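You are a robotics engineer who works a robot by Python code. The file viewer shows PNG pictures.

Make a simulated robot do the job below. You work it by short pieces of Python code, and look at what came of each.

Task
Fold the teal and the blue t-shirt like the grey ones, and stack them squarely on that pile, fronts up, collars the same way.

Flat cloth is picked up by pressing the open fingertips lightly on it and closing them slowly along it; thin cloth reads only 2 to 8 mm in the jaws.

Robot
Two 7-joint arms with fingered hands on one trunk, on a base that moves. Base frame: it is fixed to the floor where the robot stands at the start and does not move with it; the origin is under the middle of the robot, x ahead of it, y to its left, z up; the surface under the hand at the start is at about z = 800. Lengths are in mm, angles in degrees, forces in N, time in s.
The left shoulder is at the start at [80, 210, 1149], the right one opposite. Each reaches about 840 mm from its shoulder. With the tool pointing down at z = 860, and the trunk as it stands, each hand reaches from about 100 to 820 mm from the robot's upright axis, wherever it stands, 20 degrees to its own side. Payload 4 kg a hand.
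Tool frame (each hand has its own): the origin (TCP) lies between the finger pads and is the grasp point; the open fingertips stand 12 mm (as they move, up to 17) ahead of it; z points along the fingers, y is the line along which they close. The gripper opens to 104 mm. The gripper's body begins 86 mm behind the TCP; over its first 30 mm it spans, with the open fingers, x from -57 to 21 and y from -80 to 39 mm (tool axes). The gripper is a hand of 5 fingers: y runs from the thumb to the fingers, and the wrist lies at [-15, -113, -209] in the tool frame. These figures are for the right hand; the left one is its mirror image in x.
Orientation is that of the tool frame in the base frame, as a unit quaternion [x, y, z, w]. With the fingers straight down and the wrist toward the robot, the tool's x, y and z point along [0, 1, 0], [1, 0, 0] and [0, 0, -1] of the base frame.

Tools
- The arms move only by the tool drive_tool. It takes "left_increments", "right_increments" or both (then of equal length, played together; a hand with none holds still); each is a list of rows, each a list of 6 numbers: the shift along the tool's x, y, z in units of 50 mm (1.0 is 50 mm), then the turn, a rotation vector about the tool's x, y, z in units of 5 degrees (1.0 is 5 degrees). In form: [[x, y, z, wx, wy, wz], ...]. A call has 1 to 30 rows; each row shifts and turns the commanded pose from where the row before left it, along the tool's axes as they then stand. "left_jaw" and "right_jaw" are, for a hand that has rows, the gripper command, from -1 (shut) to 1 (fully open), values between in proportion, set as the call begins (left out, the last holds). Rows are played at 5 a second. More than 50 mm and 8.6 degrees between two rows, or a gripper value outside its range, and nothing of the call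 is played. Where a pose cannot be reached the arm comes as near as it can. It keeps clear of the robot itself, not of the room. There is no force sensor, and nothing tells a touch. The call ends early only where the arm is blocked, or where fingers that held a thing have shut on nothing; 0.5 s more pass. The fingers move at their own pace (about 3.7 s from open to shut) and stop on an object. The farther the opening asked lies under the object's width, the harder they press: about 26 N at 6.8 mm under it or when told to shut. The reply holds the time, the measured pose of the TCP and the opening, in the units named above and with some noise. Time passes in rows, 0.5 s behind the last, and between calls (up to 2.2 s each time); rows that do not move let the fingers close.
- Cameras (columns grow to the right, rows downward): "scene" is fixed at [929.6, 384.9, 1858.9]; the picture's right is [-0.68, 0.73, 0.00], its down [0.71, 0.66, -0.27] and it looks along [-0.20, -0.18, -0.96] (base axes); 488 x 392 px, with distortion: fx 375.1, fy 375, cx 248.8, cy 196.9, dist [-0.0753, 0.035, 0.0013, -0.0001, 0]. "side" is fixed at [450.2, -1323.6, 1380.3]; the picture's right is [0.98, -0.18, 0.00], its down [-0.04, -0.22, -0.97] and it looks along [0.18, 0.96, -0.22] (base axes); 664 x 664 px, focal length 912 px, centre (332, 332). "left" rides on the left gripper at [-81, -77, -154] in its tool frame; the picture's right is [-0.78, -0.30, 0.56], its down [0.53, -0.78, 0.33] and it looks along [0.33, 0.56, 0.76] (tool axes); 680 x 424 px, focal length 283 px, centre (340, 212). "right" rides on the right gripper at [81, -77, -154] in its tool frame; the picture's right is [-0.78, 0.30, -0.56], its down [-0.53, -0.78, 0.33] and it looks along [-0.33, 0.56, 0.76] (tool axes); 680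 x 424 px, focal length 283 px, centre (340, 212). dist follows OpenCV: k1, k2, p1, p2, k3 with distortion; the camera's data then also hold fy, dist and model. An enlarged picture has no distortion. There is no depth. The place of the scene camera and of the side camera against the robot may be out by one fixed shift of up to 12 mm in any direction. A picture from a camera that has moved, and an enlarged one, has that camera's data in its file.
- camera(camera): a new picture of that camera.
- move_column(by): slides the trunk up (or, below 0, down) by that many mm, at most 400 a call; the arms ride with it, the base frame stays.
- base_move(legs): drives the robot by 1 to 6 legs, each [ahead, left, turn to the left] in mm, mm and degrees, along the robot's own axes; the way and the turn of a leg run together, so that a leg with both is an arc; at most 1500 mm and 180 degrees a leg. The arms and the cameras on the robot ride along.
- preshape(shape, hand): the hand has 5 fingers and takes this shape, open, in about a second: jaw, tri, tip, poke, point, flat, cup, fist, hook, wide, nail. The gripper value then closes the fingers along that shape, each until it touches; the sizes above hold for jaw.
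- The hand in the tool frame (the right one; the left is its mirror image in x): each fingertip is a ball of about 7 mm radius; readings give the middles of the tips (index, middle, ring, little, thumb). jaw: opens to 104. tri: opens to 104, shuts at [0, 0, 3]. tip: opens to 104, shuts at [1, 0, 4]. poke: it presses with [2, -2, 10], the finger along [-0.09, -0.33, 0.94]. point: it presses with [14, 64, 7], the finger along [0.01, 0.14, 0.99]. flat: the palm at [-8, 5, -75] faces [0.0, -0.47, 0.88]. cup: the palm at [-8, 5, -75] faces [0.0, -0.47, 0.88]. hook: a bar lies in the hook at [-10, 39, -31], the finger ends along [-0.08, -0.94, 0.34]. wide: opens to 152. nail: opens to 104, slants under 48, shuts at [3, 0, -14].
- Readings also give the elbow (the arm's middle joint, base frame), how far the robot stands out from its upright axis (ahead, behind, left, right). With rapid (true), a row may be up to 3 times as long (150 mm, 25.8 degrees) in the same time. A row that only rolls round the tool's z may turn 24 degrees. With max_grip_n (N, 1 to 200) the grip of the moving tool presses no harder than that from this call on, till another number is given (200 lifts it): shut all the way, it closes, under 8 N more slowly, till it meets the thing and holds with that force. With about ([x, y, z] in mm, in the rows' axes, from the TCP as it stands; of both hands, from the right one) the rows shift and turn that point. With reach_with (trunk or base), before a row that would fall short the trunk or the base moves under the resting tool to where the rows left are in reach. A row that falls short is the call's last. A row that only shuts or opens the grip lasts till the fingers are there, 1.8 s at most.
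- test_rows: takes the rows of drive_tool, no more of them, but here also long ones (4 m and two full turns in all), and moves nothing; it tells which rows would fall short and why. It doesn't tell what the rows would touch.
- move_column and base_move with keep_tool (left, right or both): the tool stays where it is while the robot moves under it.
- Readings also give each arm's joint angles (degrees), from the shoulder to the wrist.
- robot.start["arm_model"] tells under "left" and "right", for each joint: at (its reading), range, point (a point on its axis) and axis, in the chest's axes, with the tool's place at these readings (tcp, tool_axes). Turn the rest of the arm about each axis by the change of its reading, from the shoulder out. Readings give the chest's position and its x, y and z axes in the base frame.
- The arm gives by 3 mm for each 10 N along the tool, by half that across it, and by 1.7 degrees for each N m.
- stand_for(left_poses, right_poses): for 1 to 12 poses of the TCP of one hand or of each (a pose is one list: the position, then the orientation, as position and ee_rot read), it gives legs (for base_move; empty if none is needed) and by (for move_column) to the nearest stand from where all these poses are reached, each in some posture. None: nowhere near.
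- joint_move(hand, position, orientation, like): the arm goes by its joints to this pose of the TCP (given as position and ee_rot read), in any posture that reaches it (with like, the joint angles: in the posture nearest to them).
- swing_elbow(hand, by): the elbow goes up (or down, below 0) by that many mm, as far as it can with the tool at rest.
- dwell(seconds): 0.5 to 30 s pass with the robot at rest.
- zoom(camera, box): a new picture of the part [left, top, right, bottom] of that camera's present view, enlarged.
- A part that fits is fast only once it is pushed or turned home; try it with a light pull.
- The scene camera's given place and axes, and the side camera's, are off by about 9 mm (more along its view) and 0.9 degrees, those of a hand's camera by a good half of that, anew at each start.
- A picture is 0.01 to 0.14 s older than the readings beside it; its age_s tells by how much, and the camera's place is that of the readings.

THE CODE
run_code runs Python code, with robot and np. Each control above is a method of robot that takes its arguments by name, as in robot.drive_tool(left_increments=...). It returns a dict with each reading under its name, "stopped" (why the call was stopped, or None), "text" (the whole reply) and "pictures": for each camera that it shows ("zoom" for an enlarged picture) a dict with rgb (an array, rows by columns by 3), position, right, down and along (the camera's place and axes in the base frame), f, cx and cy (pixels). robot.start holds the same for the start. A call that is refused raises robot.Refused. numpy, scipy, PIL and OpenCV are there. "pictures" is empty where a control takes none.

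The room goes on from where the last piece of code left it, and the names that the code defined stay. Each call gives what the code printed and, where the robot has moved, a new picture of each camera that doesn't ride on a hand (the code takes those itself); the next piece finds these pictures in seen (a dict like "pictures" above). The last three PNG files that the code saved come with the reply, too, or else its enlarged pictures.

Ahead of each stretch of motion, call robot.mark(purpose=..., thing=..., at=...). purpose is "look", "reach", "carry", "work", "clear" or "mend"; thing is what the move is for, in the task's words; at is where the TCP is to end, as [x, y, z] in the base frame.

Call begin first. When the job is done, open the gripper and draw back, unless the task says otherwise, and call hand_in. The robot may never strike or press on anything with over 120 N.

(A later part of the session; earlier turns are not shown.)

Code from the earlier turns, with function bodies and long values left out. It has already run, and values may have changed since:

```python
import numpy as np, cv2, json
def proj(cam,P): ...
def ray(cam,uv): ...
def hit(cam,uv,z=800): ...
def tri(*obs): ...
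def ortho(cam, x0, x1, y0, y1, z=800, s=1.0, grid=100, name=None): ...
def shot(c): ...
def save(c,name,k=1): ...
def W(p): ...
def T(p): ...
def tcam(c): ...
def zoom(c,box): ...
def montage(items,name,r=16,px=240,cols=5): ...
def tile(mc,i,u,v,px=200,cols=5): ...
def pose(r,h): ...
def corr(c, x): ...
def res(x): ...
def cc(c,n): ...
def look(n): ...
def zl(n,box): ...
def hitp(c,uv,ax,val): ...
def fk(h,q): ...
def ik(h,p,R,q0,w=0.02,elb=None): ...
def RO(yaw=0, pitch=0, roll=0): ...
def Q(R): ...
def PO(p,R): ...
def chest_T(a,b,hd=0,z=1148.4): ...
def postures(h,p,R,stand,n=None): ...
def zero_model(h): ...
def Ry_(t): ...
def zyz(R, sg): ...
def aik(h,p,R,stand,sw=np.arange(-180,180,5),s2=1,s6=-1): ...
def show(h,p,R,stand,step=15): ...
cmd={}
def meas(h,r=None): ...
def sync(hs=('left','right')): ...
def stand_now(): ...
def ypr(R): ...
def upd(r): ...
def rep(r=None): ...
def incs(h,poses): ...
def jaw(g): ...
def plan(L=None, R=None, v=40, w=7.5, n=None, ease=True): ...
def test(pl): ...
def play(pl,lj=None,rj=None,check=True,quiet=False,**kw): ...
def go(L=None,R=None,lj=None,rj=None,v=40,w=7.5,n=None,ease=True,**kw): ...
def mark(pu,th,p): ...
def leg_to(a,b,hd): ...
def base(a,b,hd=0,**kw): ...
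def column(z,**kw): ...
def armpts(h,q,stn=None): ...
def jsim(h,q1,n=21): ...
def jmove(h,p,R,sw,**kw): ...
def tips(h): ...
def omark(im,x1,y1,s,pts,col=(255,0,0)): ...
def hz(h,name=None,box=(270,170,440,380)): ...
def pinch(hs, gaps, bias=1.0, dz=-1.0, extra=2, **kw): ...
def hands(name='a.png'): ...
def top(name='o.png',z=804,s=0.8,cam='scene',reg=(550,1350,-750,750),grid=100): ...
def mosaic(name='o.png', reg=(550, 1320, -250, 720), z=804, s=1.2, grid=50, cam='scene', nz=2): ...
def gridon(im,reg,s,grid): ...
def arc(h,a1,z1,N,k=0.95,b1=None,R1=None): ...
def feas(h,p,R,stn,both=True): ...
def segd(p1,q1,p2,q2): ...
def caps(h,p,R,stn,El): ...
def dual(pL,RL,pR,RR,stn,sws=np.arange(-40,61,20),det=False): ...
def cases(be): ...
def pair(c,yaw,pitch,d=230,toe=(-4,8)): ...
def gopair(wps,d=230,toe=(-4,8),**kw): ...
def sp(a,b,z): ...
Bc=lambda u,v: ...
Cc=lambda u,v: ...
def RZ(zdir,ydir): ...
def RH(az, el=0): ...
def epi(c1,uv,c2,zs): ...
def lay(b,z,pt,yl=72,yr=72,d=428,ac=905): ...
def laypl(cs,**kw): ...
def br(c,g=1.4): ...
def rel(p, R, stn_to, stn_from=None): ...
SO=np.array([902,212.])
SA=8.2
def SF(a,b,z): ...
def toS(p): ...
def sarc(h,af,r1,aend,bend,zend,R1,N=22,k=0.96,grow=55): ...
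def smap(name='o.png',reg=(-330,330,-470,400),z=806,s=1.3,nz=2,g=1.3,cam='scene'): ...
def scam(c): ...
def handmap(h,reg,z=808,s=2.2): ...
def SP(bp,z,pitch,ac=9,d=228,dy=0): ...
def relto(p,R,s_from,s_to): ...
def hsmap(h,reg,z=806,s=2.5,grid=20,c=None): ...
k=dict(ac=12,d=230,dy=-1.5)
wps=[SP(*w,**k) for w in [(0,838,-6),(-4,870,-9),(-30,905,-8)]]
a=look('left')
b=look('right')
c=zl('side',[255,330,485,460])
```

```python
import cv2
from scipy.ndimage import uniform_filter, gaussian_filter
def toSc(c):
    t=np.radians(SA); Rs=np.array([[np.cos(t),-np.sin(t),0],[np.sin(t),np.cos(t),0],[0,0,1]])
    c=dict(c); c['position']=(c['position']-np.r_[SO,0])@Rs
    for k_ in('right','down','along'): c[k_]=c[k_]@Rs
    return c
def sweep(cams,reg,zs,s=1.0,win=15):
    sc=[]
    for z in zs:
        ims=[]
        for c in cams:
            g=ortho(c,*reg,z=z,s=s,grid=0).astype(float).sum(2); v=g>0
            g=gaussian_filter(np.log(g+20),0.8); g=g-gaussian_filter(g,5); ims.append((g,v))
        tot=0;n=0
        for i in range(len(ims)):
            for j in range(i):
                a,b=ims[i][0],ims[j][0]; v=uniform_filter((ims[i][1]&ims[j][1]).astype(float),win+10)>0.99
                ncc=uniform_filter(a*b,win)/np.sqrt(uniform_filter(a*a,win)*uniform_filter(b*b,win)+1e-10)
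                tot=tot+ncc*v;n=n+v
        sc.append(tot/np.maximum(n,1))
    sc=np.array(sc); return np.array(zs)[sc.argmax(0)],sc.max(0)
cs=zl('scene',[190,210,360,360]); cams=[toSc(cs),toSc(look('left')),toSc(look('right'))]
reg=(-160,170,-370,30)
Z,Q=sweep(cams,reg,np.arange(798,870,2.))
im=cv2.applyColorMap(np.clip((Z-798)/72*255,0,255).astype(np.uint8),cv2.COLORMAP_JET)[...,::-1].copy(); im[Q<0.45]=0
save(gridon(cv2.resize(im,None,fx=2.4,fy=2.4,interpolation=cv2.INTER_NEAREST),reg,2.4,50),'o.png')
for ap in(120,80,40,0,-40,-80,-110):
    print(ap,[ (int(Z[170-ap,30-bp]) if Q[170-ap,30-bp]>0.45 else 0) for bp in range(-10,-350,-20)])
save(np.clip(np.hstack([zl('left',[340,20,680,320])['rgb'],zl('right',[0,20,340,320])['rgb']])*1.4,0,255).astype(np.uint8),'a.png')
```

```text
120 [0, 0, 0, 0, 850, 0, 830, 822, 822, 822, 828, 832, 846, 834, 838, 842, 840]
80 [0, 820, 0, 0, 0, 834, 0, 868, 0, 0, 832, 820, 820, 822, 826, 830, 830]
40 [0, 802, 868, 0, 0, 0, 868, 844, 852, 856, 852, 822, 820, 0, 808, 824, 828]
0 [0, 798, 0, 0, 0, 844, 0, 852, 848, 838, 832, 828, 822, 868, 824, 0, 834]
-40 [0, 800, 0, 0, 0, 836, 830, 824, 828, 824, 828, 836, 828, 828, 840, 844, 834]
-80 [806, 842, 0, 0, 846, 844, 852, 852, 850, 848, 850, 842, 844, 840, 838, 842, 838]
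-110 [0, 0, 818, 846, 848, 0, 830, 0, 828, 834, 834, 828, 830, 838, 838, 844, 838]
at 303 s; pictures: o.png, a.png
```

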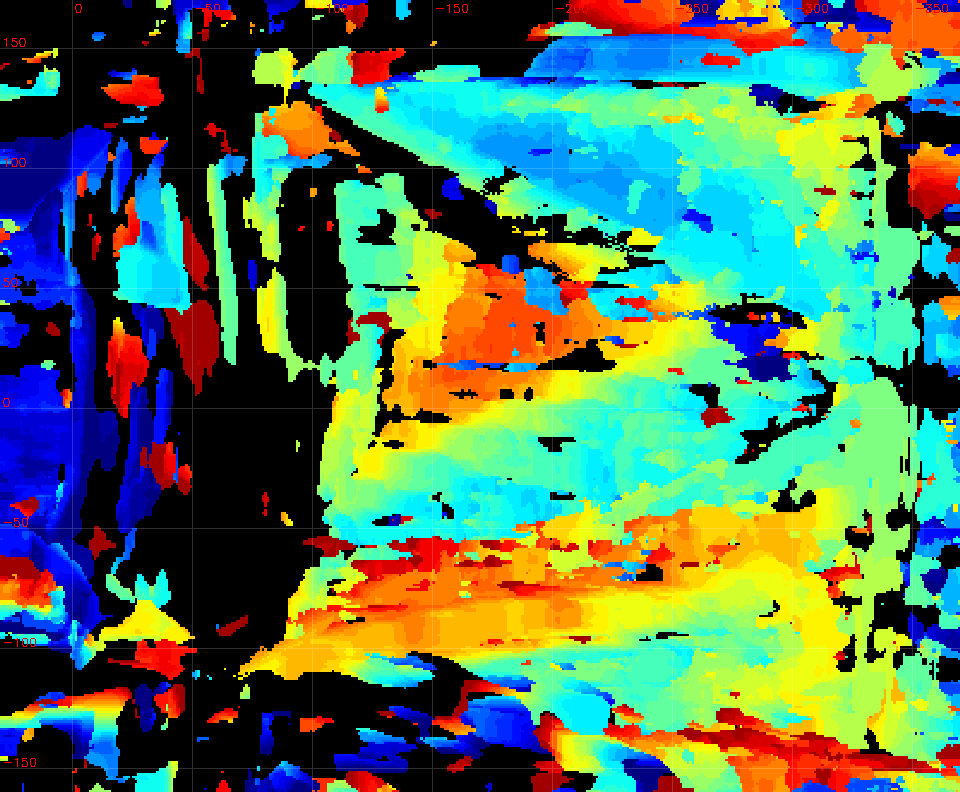

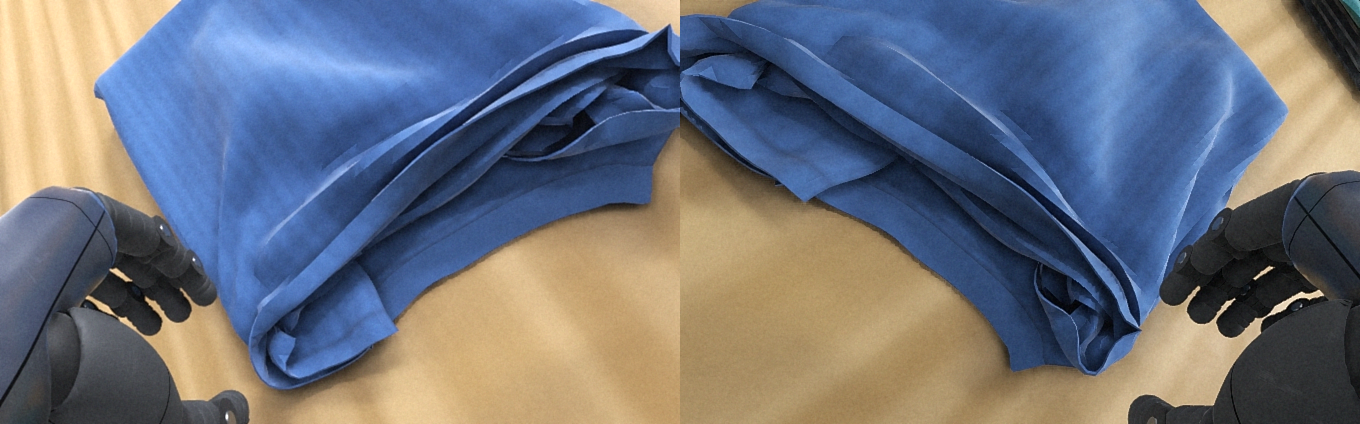

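```python
mark('reach','folded blue t-shirt, fold corners',SF(2,-320,816))
k=dict(ac=2,d=234,dy=-1.7)
wps=[SP(-150,915,-8,ac=7,d=232,dy=-1.6),SP(-290,895,-8,**k),SP(-321,868,-8,**k)]
pl=plan(L=[w[0] for w in wps],R=[w[1] for w in wps],v=38)
print(test(pl)); play(pl)
A=hsmap('left',(-160,180,-400,-240),z=820); B=hsmap('right',(-160,180,-400,-240),z=812)
save(np.hstack([A,B]),'o.png'); hands()
print([toS(t).round() for t in tips('left')],[toS(t).round() for t in tips('right')])
```

```text
every row is in reach
t 305.2 stopped None
  left [1066.9  -92.3  869.7] ypr [-87.3  -8.1   0.1] err [ 0.9 -0.2  1.7] gap 41.2 elb [ 923.  251. 1071.] q [ 31.  50. -52.  55.  53. -67. -33.]
  right [ 833.5 -118.   868.6] ypr [-75.2  -7.9  -0.2] err [-0.   0.7  0.6] gap 40.9 elb [ 525.   57. 1004.] q [-60.  31.  31.  77. -39. -87.  54.]
  stand [ 494.8  219.3  -48.  1270.8]
[array([ 111., -352.]), array([ 128., -353.]), array([ 145., -355.]), array([ 159., -361.]), array([ 122., -295.])] [array([-106., -343.]), array([-123., -345.]), array([-139., -347.]), array([-154., -354.]), array([-119., -288.])]
at 305 s; pictures: scene, side, o.png, a.png
```

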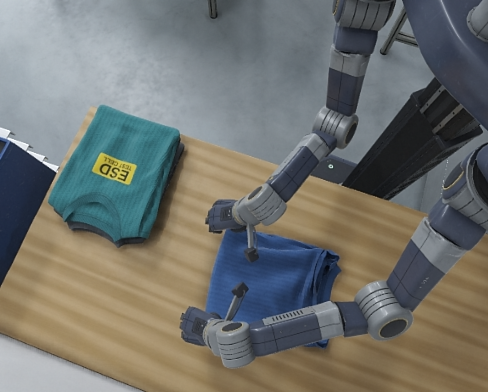

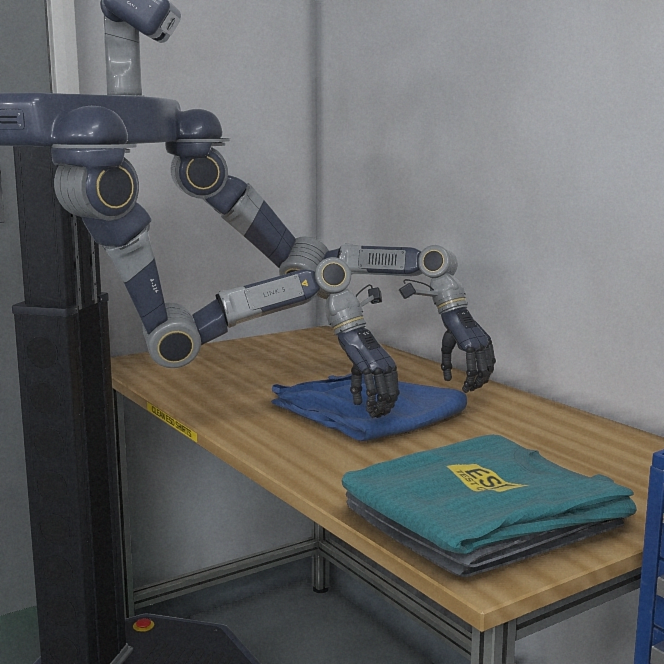

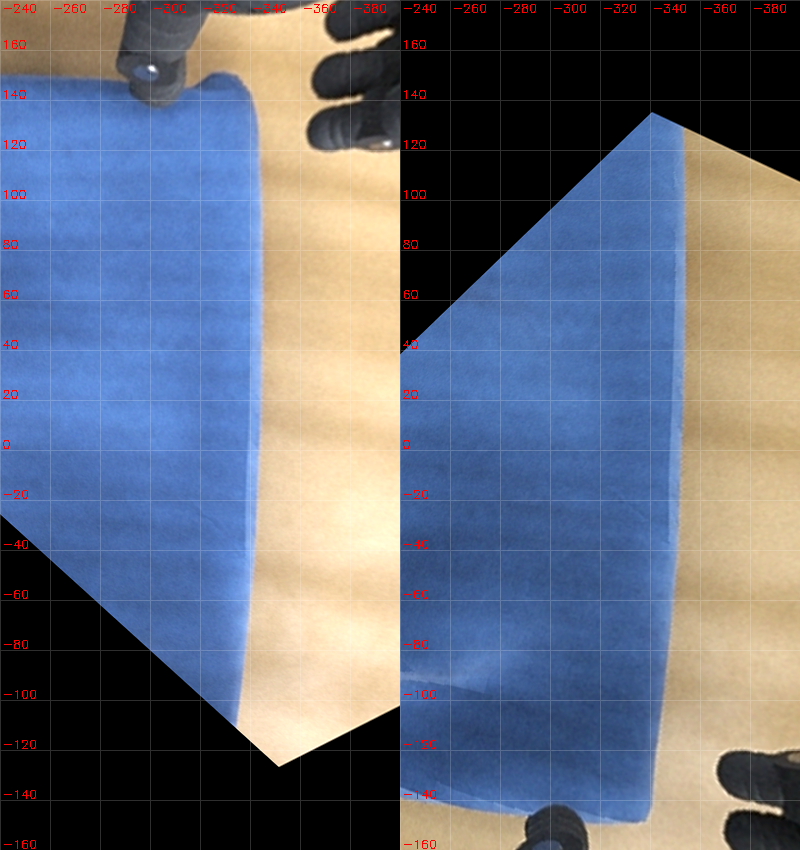

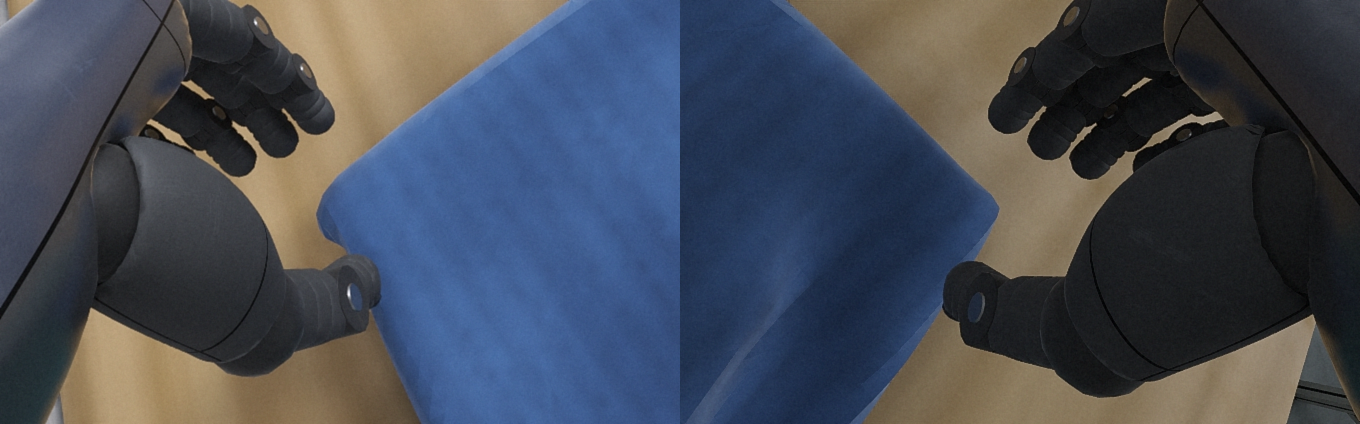

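```python
wps=[SP(-325,840,-8,**k),SP(-324,816,-8,**k)]
go(L=[w[0] for w in wps],R=[w[1] for w in wps],v=18)
hands('b.png')
pinch(['left','right'],[42,42],bias=-0.8,dz=-0.5)
hands()
c=zl('side',[255,330,485,460]); save(np.clip(c['rgb']*1.3,0,255).astype(np.uint8),'d.png',1.2)
```

```text
t 306.6 stopped None
  left [1066.8  -96.   817.8] ypr [-87.3  -8.1   0.1] err [ 0.4 -0.9  1.8] gap 41.4 elb [ 912.  241. 1062.] q [ 28.  48. -51.  46.  53. -59. -38.]
  right [ 834.3 -121.4  816.7] ypr [-75.2  -8.   -0. ] err [0.4 0.2 0.7] gap 40.9 elb [516.  57. 999.] q [-60.  28.  33.  70. -40. -78.  58.]
  stand [ 494.9  219.4  -48.  1270.2]
t 309.0 stopped None
  left [1066.3  -81.5  819.8] ypr [-87.3  -8.    0.2] err [ 0.5 -0.6  4.3] gap 0.0 elb [ 912.  255. 1058.] q [ 31.  47. -53.  50.  54. -60. -38.]
  right [ 830.3 -106.6  817.8] ypr [-75.2  -7.9   0. ] err [-0.   1.2  2.3] gap 0.0 elb [509.  60. 996.] q [-62.  27.  32.  71. -39. -80.  60.]
  stand [ 494.9  219.4  -48.  1270.5]
at 309 s; pictures: scene, side, b.png, a.png, d.png
```

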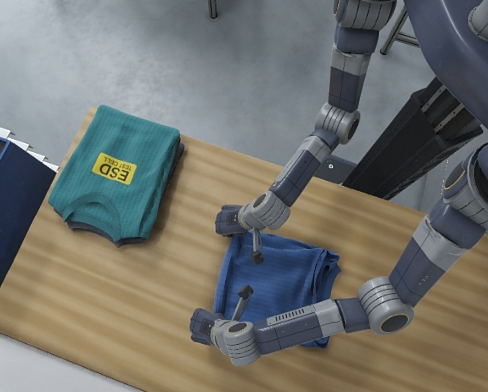

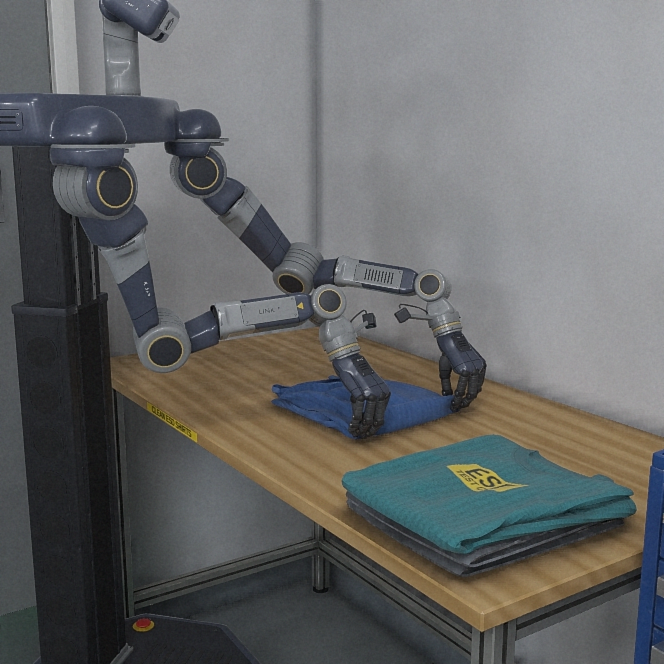

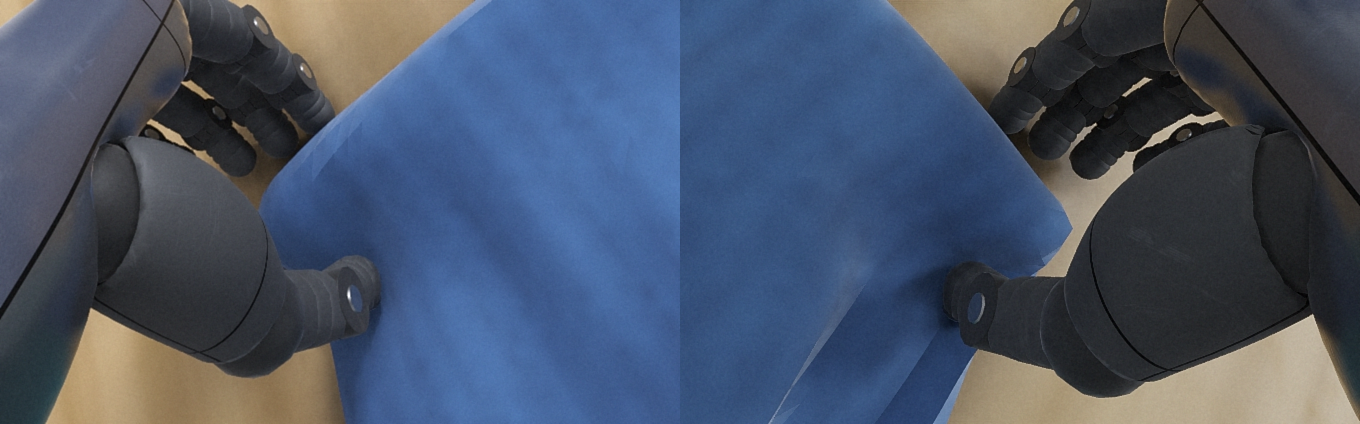

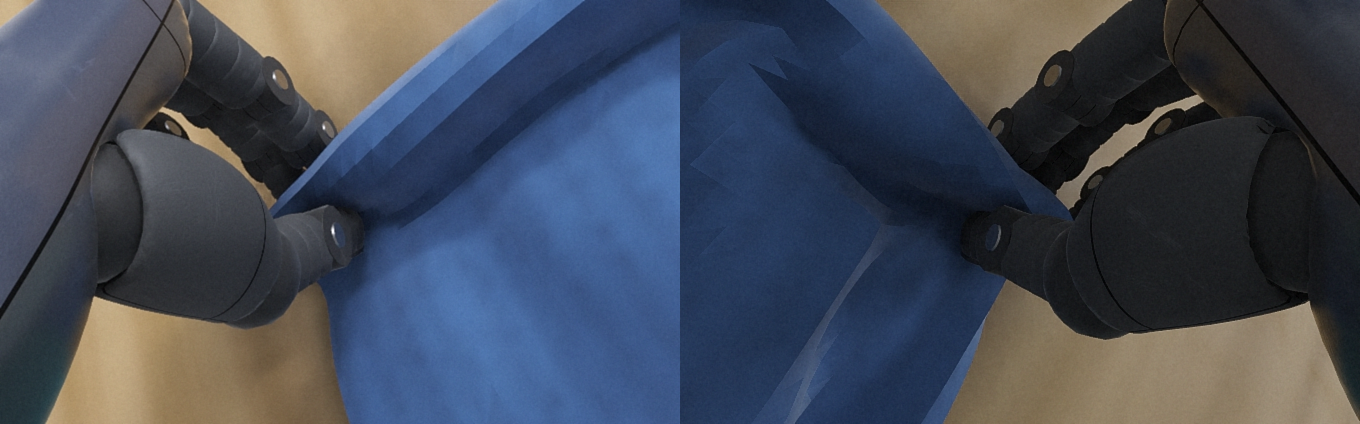

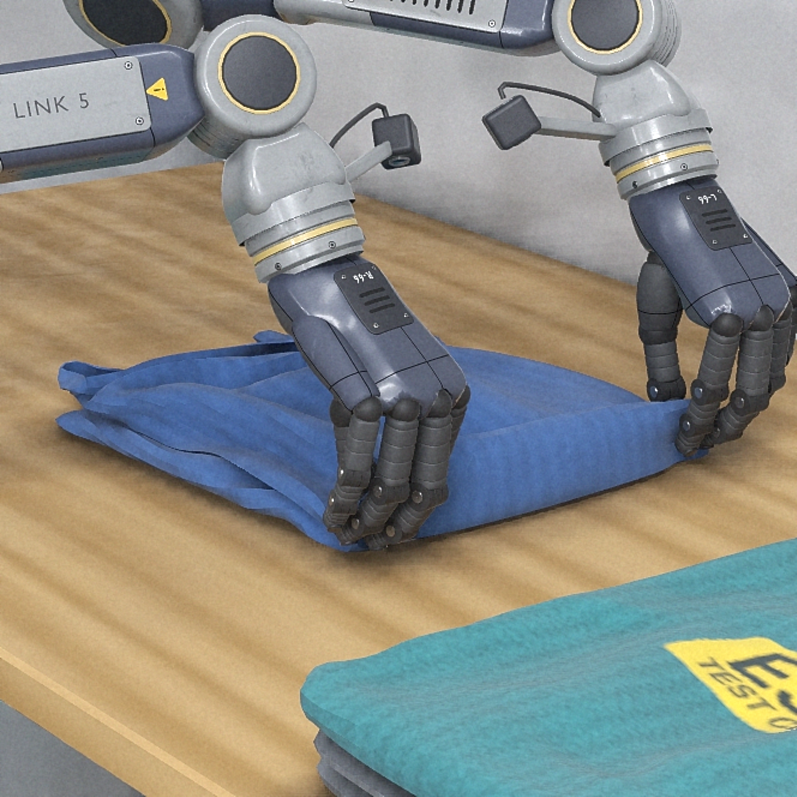

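```python
print(toS(cmd['left'][0]),toS(cmd['right'][0]),np.linalg.norm(cmd['left'][0]-cmd['right'][0]))
sn=stand_now(); hd=sn[2]; fw=np.array([np.cos(np.radians(hd)),np.sin(np.radians(hd))])
D=237
cend=np.r_[np.array(sn[:2])+600*fw,1262]
y0=-90+SA-1.7
wps=[(SF(2,-300,870),y0,-2),(SF(2,-275,1000),y0,10),(SF(0,-265,1130),y0,19),(SF(-10,-300,1215),y0+8,22),(cend,hd,22)]
P=[pair(*w,d=D) for w in wps]
pl=plan(L=[p[0] for p in P],R=[p[1] for p in P],v=30,w=5)
print(cend,len(pl['left']),test(pl))
```

```text
[ 120.4 -313.3] [-116.5 -306.4] 236.97932936278508
[ 896.  -226.9 1262. ] 22 every row is in reach
at 309 s; pictures: scene, side
```

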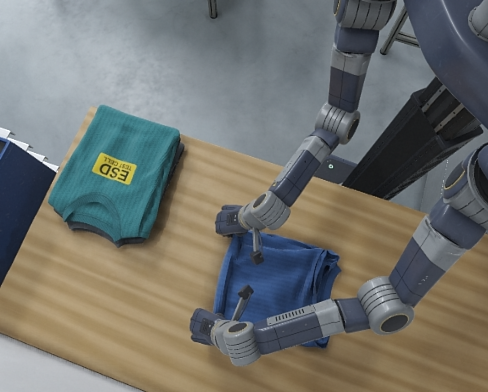

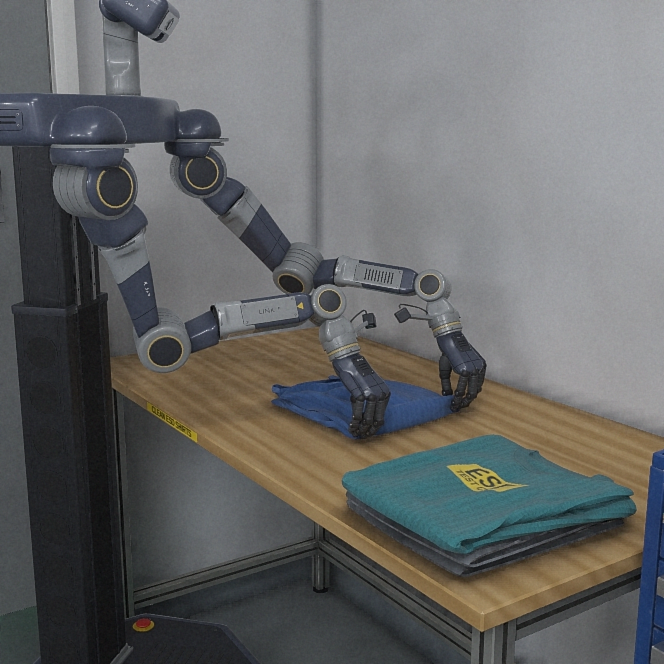

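```python
for c,pt in[((992,-485,1164),25),((900,-485,1094),25),((715,-485,930),28),((630,-485,894),30),((572,-485,894),-2)]:
    l,r=pair(c,0,pt,d=D); print(c,dual(l[0],l[1],r[0],r[1],(235,-490,0,1270)))
mark('carry','folded blue t-shirt',(630,-485,894))
play(pl)
c=zl('side',[230,60,530,460]); save(np.clip(c['rgb']*1.3,0,255).astype(np.uint8),'d.png',1.3)
a=look('left');b=look('right');save(np.clip(np.hstack([a['rgb'],b['rgb']])*1.3,0,255).astype(np.uint8),'a.png')
```

```text
(992, -485, 1164) (np.float64(40.0), 49, (np.int64(0), 1), (np.int64(0), 1))
(900, -485, 1094) (np.float64(40.0), 49, (np.int64(0), 1), (np.int64(0), 1))
(715, -485, 930) (np.float64(40.0), 50, (np.int64(0), -1), (np.int64(0), -1))
(630, -485, 894) (np.float64(40.0), 51, (np.int64(0), -1), (np.int64(0), -1))
(572, -485, 894) (np.float64(34.7), 35, (np.int64(0), -1), (np.int64(0), -1))
t 314.0 stopped None
  left [ 983.9 -148.5 1263.4] ypr [-52.1  22.1   0.3] err [-0.2 -0.9  1.4] gap 0.0 elb [ 979.  197. 1206.] q [ 25.  80. -46.  96.  34. -93.  39.]
  right [ 807.5 -306.3 1262. ] ypr [-40.1  21.9  -0. ] err [-0.4 -0.2  0. ] gap 0.0 elb [ 677.  -13. 1178.] q [-39.  75.  39.  97. -33. -94. -29.]
  stand [ 494.8  219.3  -48.  1270.5]
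at 315 s; pictures: scene, side, d.png, a.png
```

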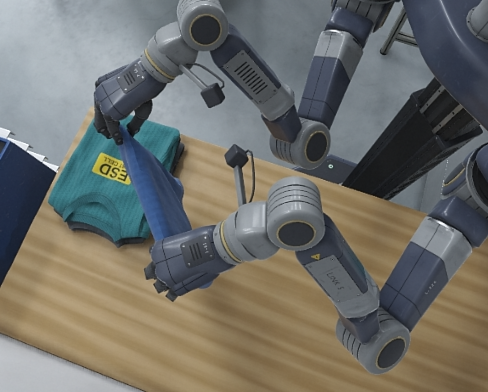

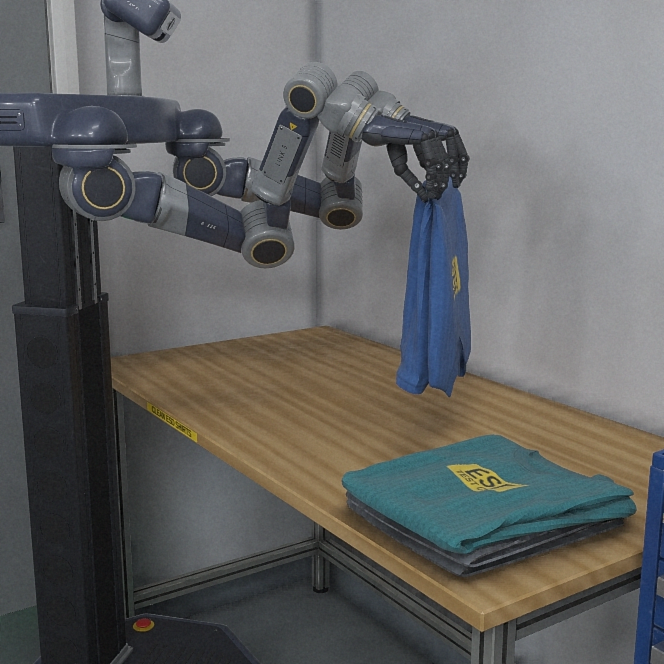

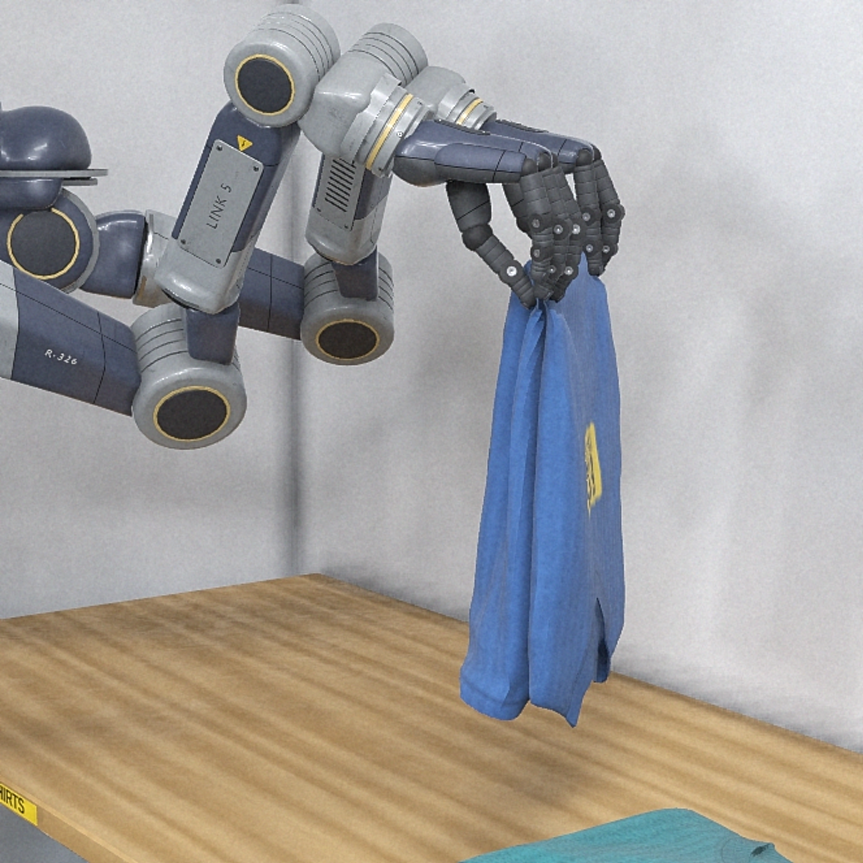

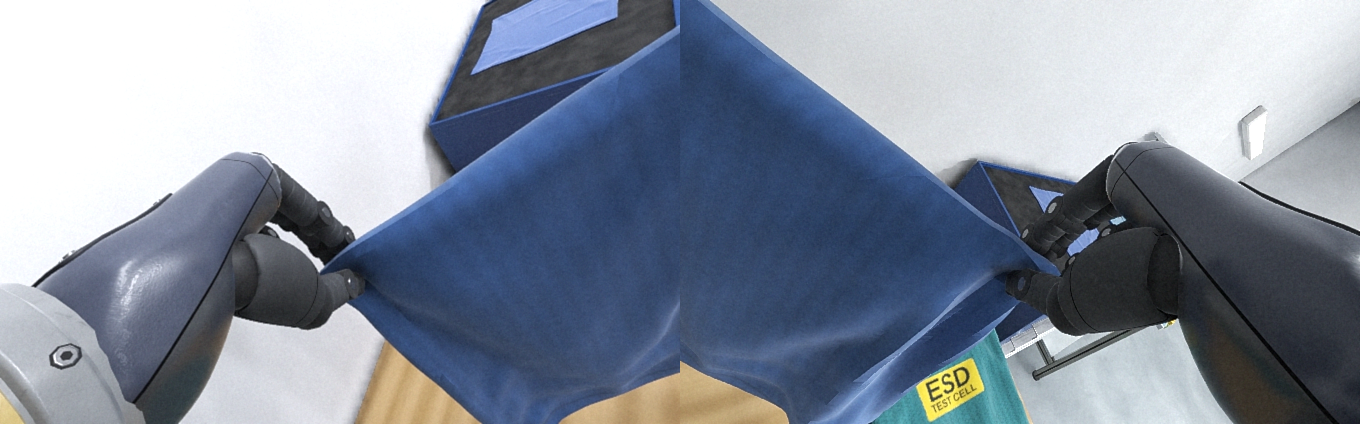

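```python
c=look('side')
print(hitp(c,(449,397),1,-290),hitp(c,(415,394),1,-290))
print(leg_to(235,-490,0))
base(235,-490,0)
c=zl('side',[330,60,664,560]); save(np.clip(c['rgb']*1.3,0,255).astype(np.uint8),'d.png',1.3)
c2=zl('scene',[0,40,240,280]); save(np.clip(c2['rgb']*1.3,0,255).astype(np.uint8),'s.png',2)
```

```text
[ 872.4 -290.   921.4] [ 798.7 -290.   939.1]
[52.97732563825258, -776.161776408318, 48.05]
t 320.6 stopped None
  left [ 833.7 -376.2 1263.4] ypr [-5.1 22.   0. ] err [0. 0. 0.] gap 0.0 elb [ 577. -144. 1205.] q [ 25.  80. -46.  96.  34. -93.  39.]
  right [ 827.9 -612.9 1262.6] ypr [ 6.9 21.9  0. ] err [0. 0. 0.] gap 0.0 elb [ 525. -510. 1178.] q [-39.  75.  39.  97. -33. -94. -29.]
  stand [ 233.  -482.    -1.1 1270.5]
at 321 s; pictures: scene, side, d.png, s.png
```

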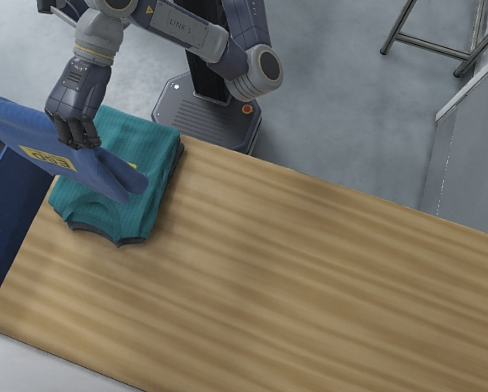

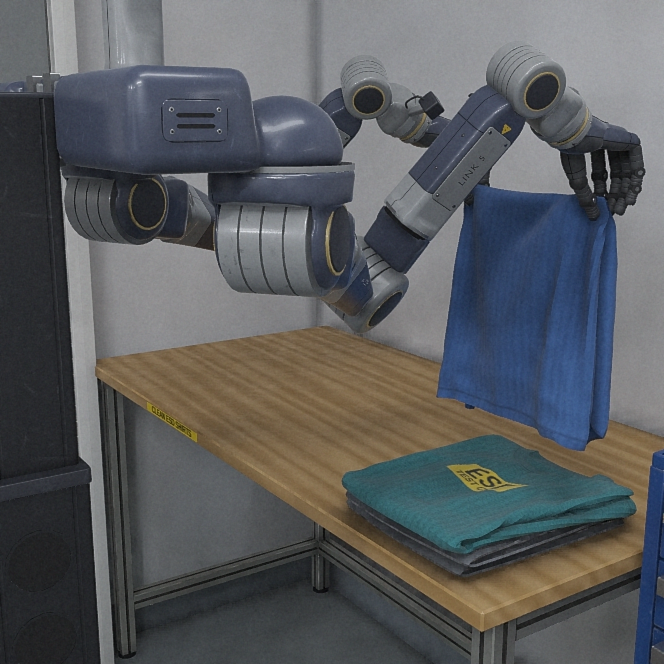

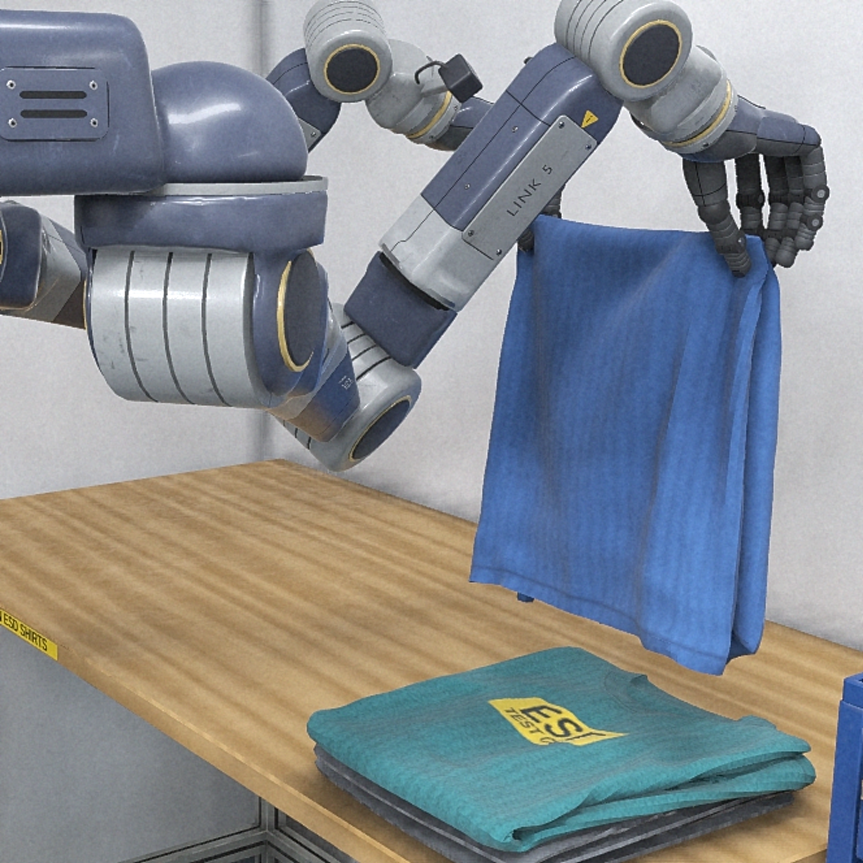

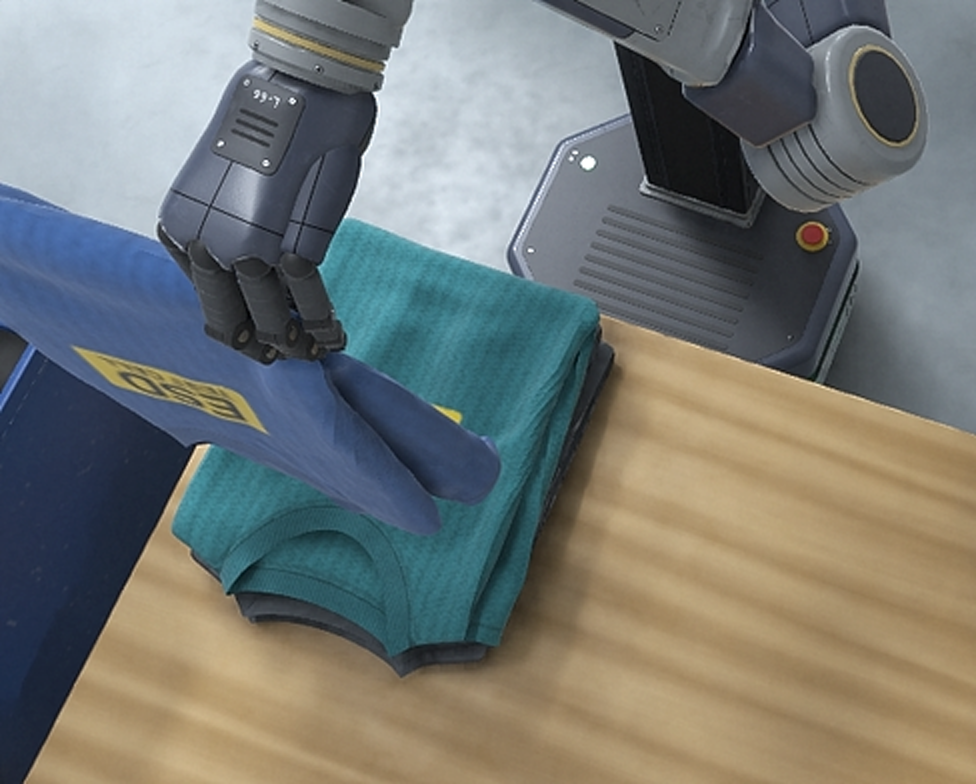

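```python
print(c['rgb'].shape,c2['rgb'].shape)
cs=zl('side',[420,340,664,584]); save(np.clip(cs['rgb']*1.5,0,255).astype(np.uint8),'d.png',1.5)
print(cs['rgb'].shape)
a=look('left');b=look('right');save(np.clip(np.hstack([a['rgb'],b['rgb']])*1.3,0,255).astype(np.uint8),'a.png')
for nm,uv,av in[('hemL',(471/1.3,581/1.3),790),('hemR',(722/1.3,675/1.3),795),('peakL',(525/1.3,601/1.3),850),('shR',(757/1.3,652/1.3),845)]:
    print(nm,[hitp(c,uv,0,av+d).round() for d in(-20,0,20)])
for nm,uv in[('hemL',(500/2,465/2)),('shL',(440/2,528/2))]:
    print(nm,[hit(c2,uv,z).round() for z in(940,955)])
```

```text
(664, 664, 3) (392, 488, 3)
(664, 664, 3)
hemL [array([ 770., -378.,  962.]), array([ 790., -355.,  953.]), array([ 810., -331.,  943.])]
hemR [array([ 775., -661.,  961.]), array([ 795., -644.,  952.]), array([ 815., -627.,  942.])]
peakL [array([ 830., -384.,  935.]), array([ 850., -362.,  925.]), array([ 870., -340.,  916.])]
shR [array([ 825., -651.,  966.]), array([ 845., -635.,  958.]), array([ 865., -619.,  949.])]
hemL [array([ 796., -353.,  940.]), array([ 799., -348.,  955.])]
shL [array([ 861., -378.,  940.]), array([ 863., -372.,  955.])]
at 322 s; pictures: d.png, a.png
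```

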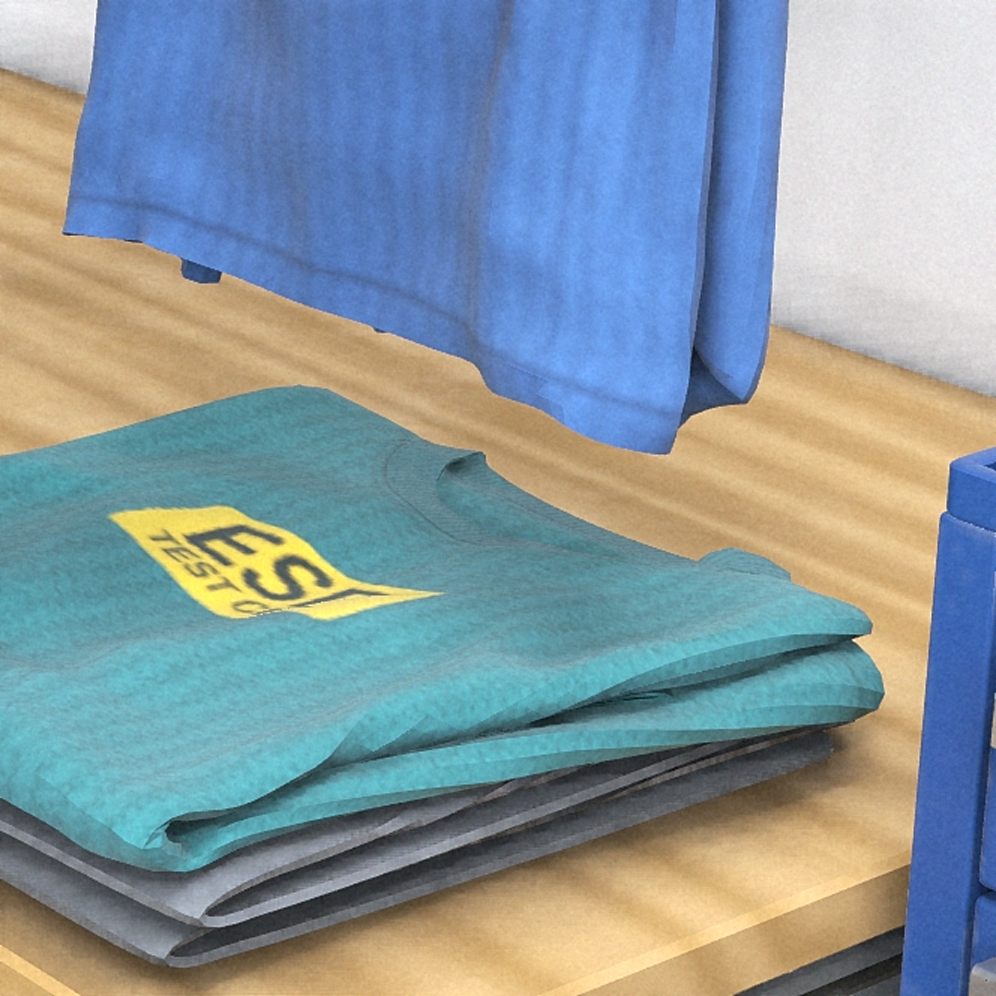

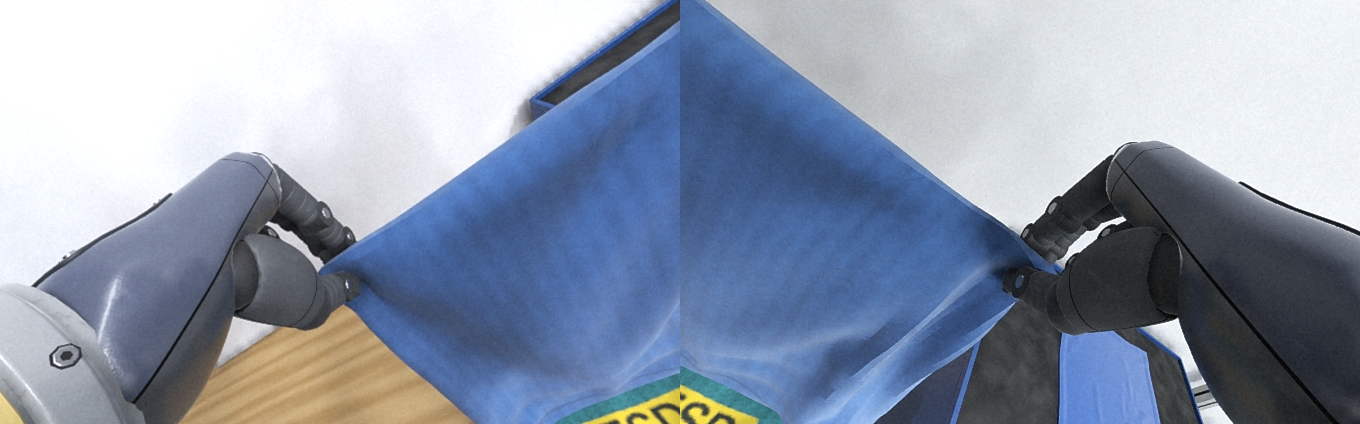

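```python
B=-485
wps=[((920,B-4,1245),-0.5,23),((975,B,1200),0,24),((979,B,1168),0,24),((957,B,1147),0,24),((895,B,1094),0,25),((797,B,1004),0,26),((712,B,932),0,28),((652,B,900),0,30)]
P=[pair(*w,d=D) for w in wps]
pl=plan(L=[p[0] for p in P],R=[p[1] for p in P],v=24,w=5)
print(len(pl['left']),test(pl))
play(pl)
mosaic('o.png',reg=(540,1080,-720,-250),z=880,s=1.8)
cs=zl('side',[320,350,664,620]); save(np.clip(cs['rgb']*1.4,0,255).astype(np.uint8),'d.png',1.5)
a=look('left');b=look('right');save(np.clip(np.hstack([a['rgb'],b['rgb']])*1.3,0,255).astype(np.uint8),'a.png')
```

```text
28 every row is in reach
t 328.5 stopped None
  left [ 652.7 -367.6  899.3] ypr [-4.1 29.9 -0.1] err [ 0.7 -1.1 -0.7] gap 0.0 elb [ 306.  -75. 1047.] q [  90.   39. -146.  115.  -47.  -55.   84.]
  right [ 652.1 -604.3  899.8] ypr [ 7.8 29.9  0.1] err [ 0.1 -0.8 -0.2] gap 0.0 elb [ 219. -836. 1021.] q [-61. -30.  25. 115. -41. -35.  60.]
  stand [ 233.  -482.    -1.1 1270.9]
at 329 s; pictures: scene, side, o.png, d.png, a.png
```

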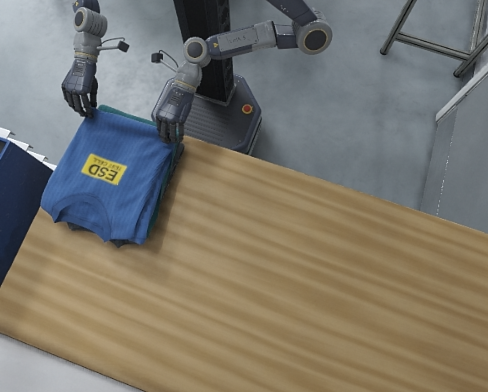

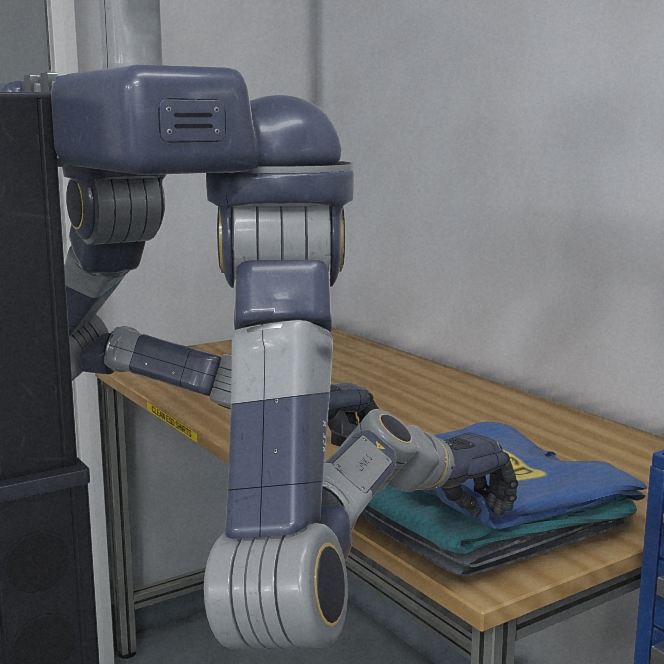

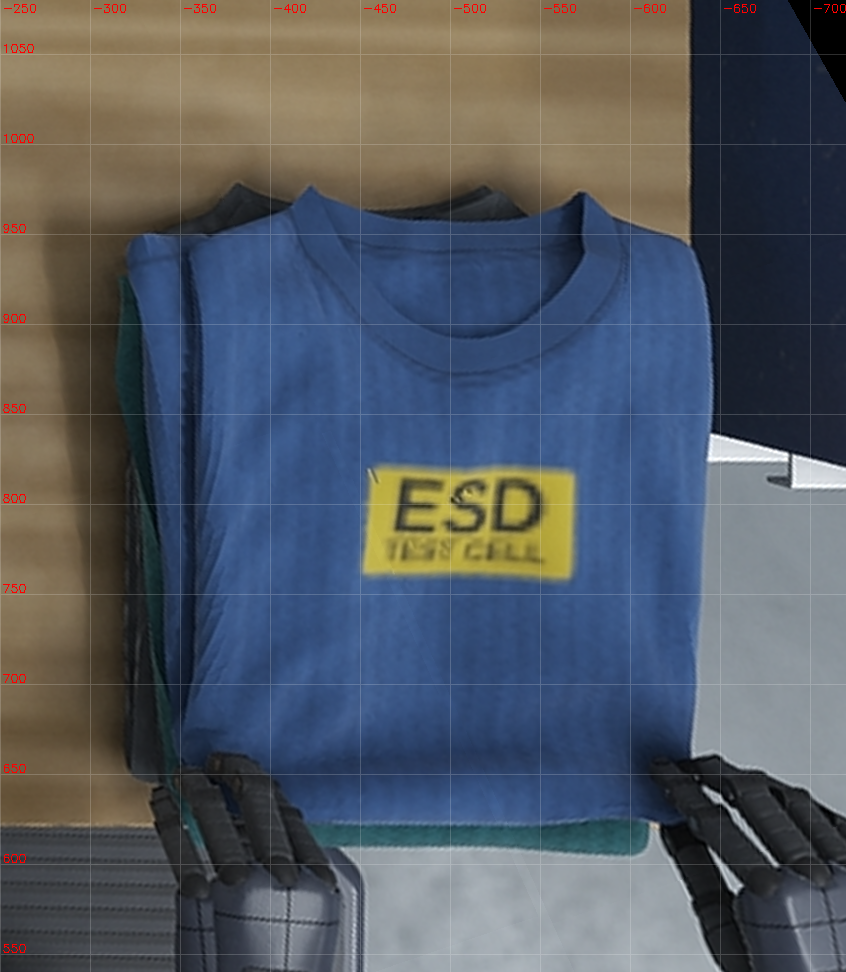

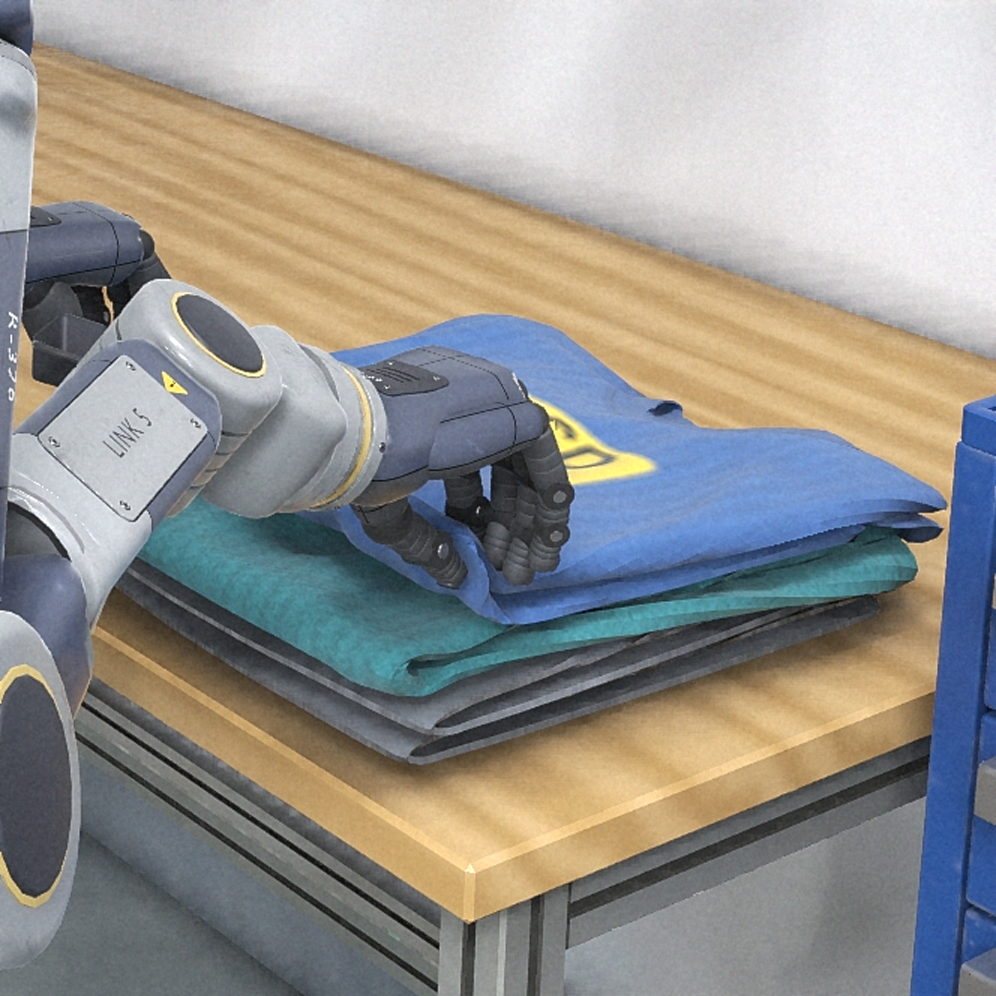

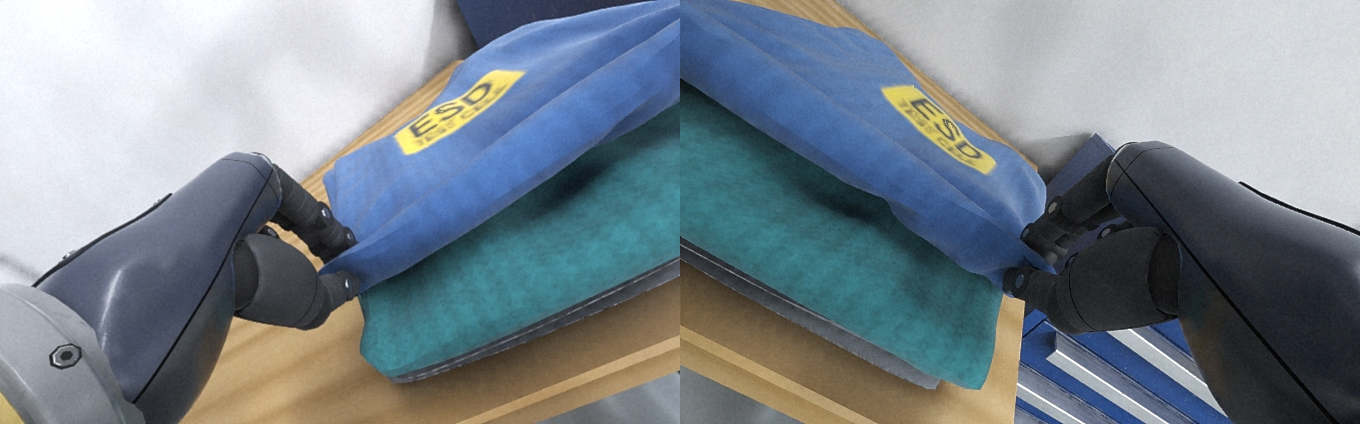

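```python
c2=zl('scene',[20,150,180,280]); save(np.clip(c2['rgb']*1.5,0,255).astype(np.uint8),'s.png',2.2)
cs2=zl('side',[480,400,664,584]); save(np.clip(cs2['rgb']*1.4,0,255).astype(np.uint8),'d.png',1.5)
```

```text
at 329 s; pictures: s.png, d.png
```

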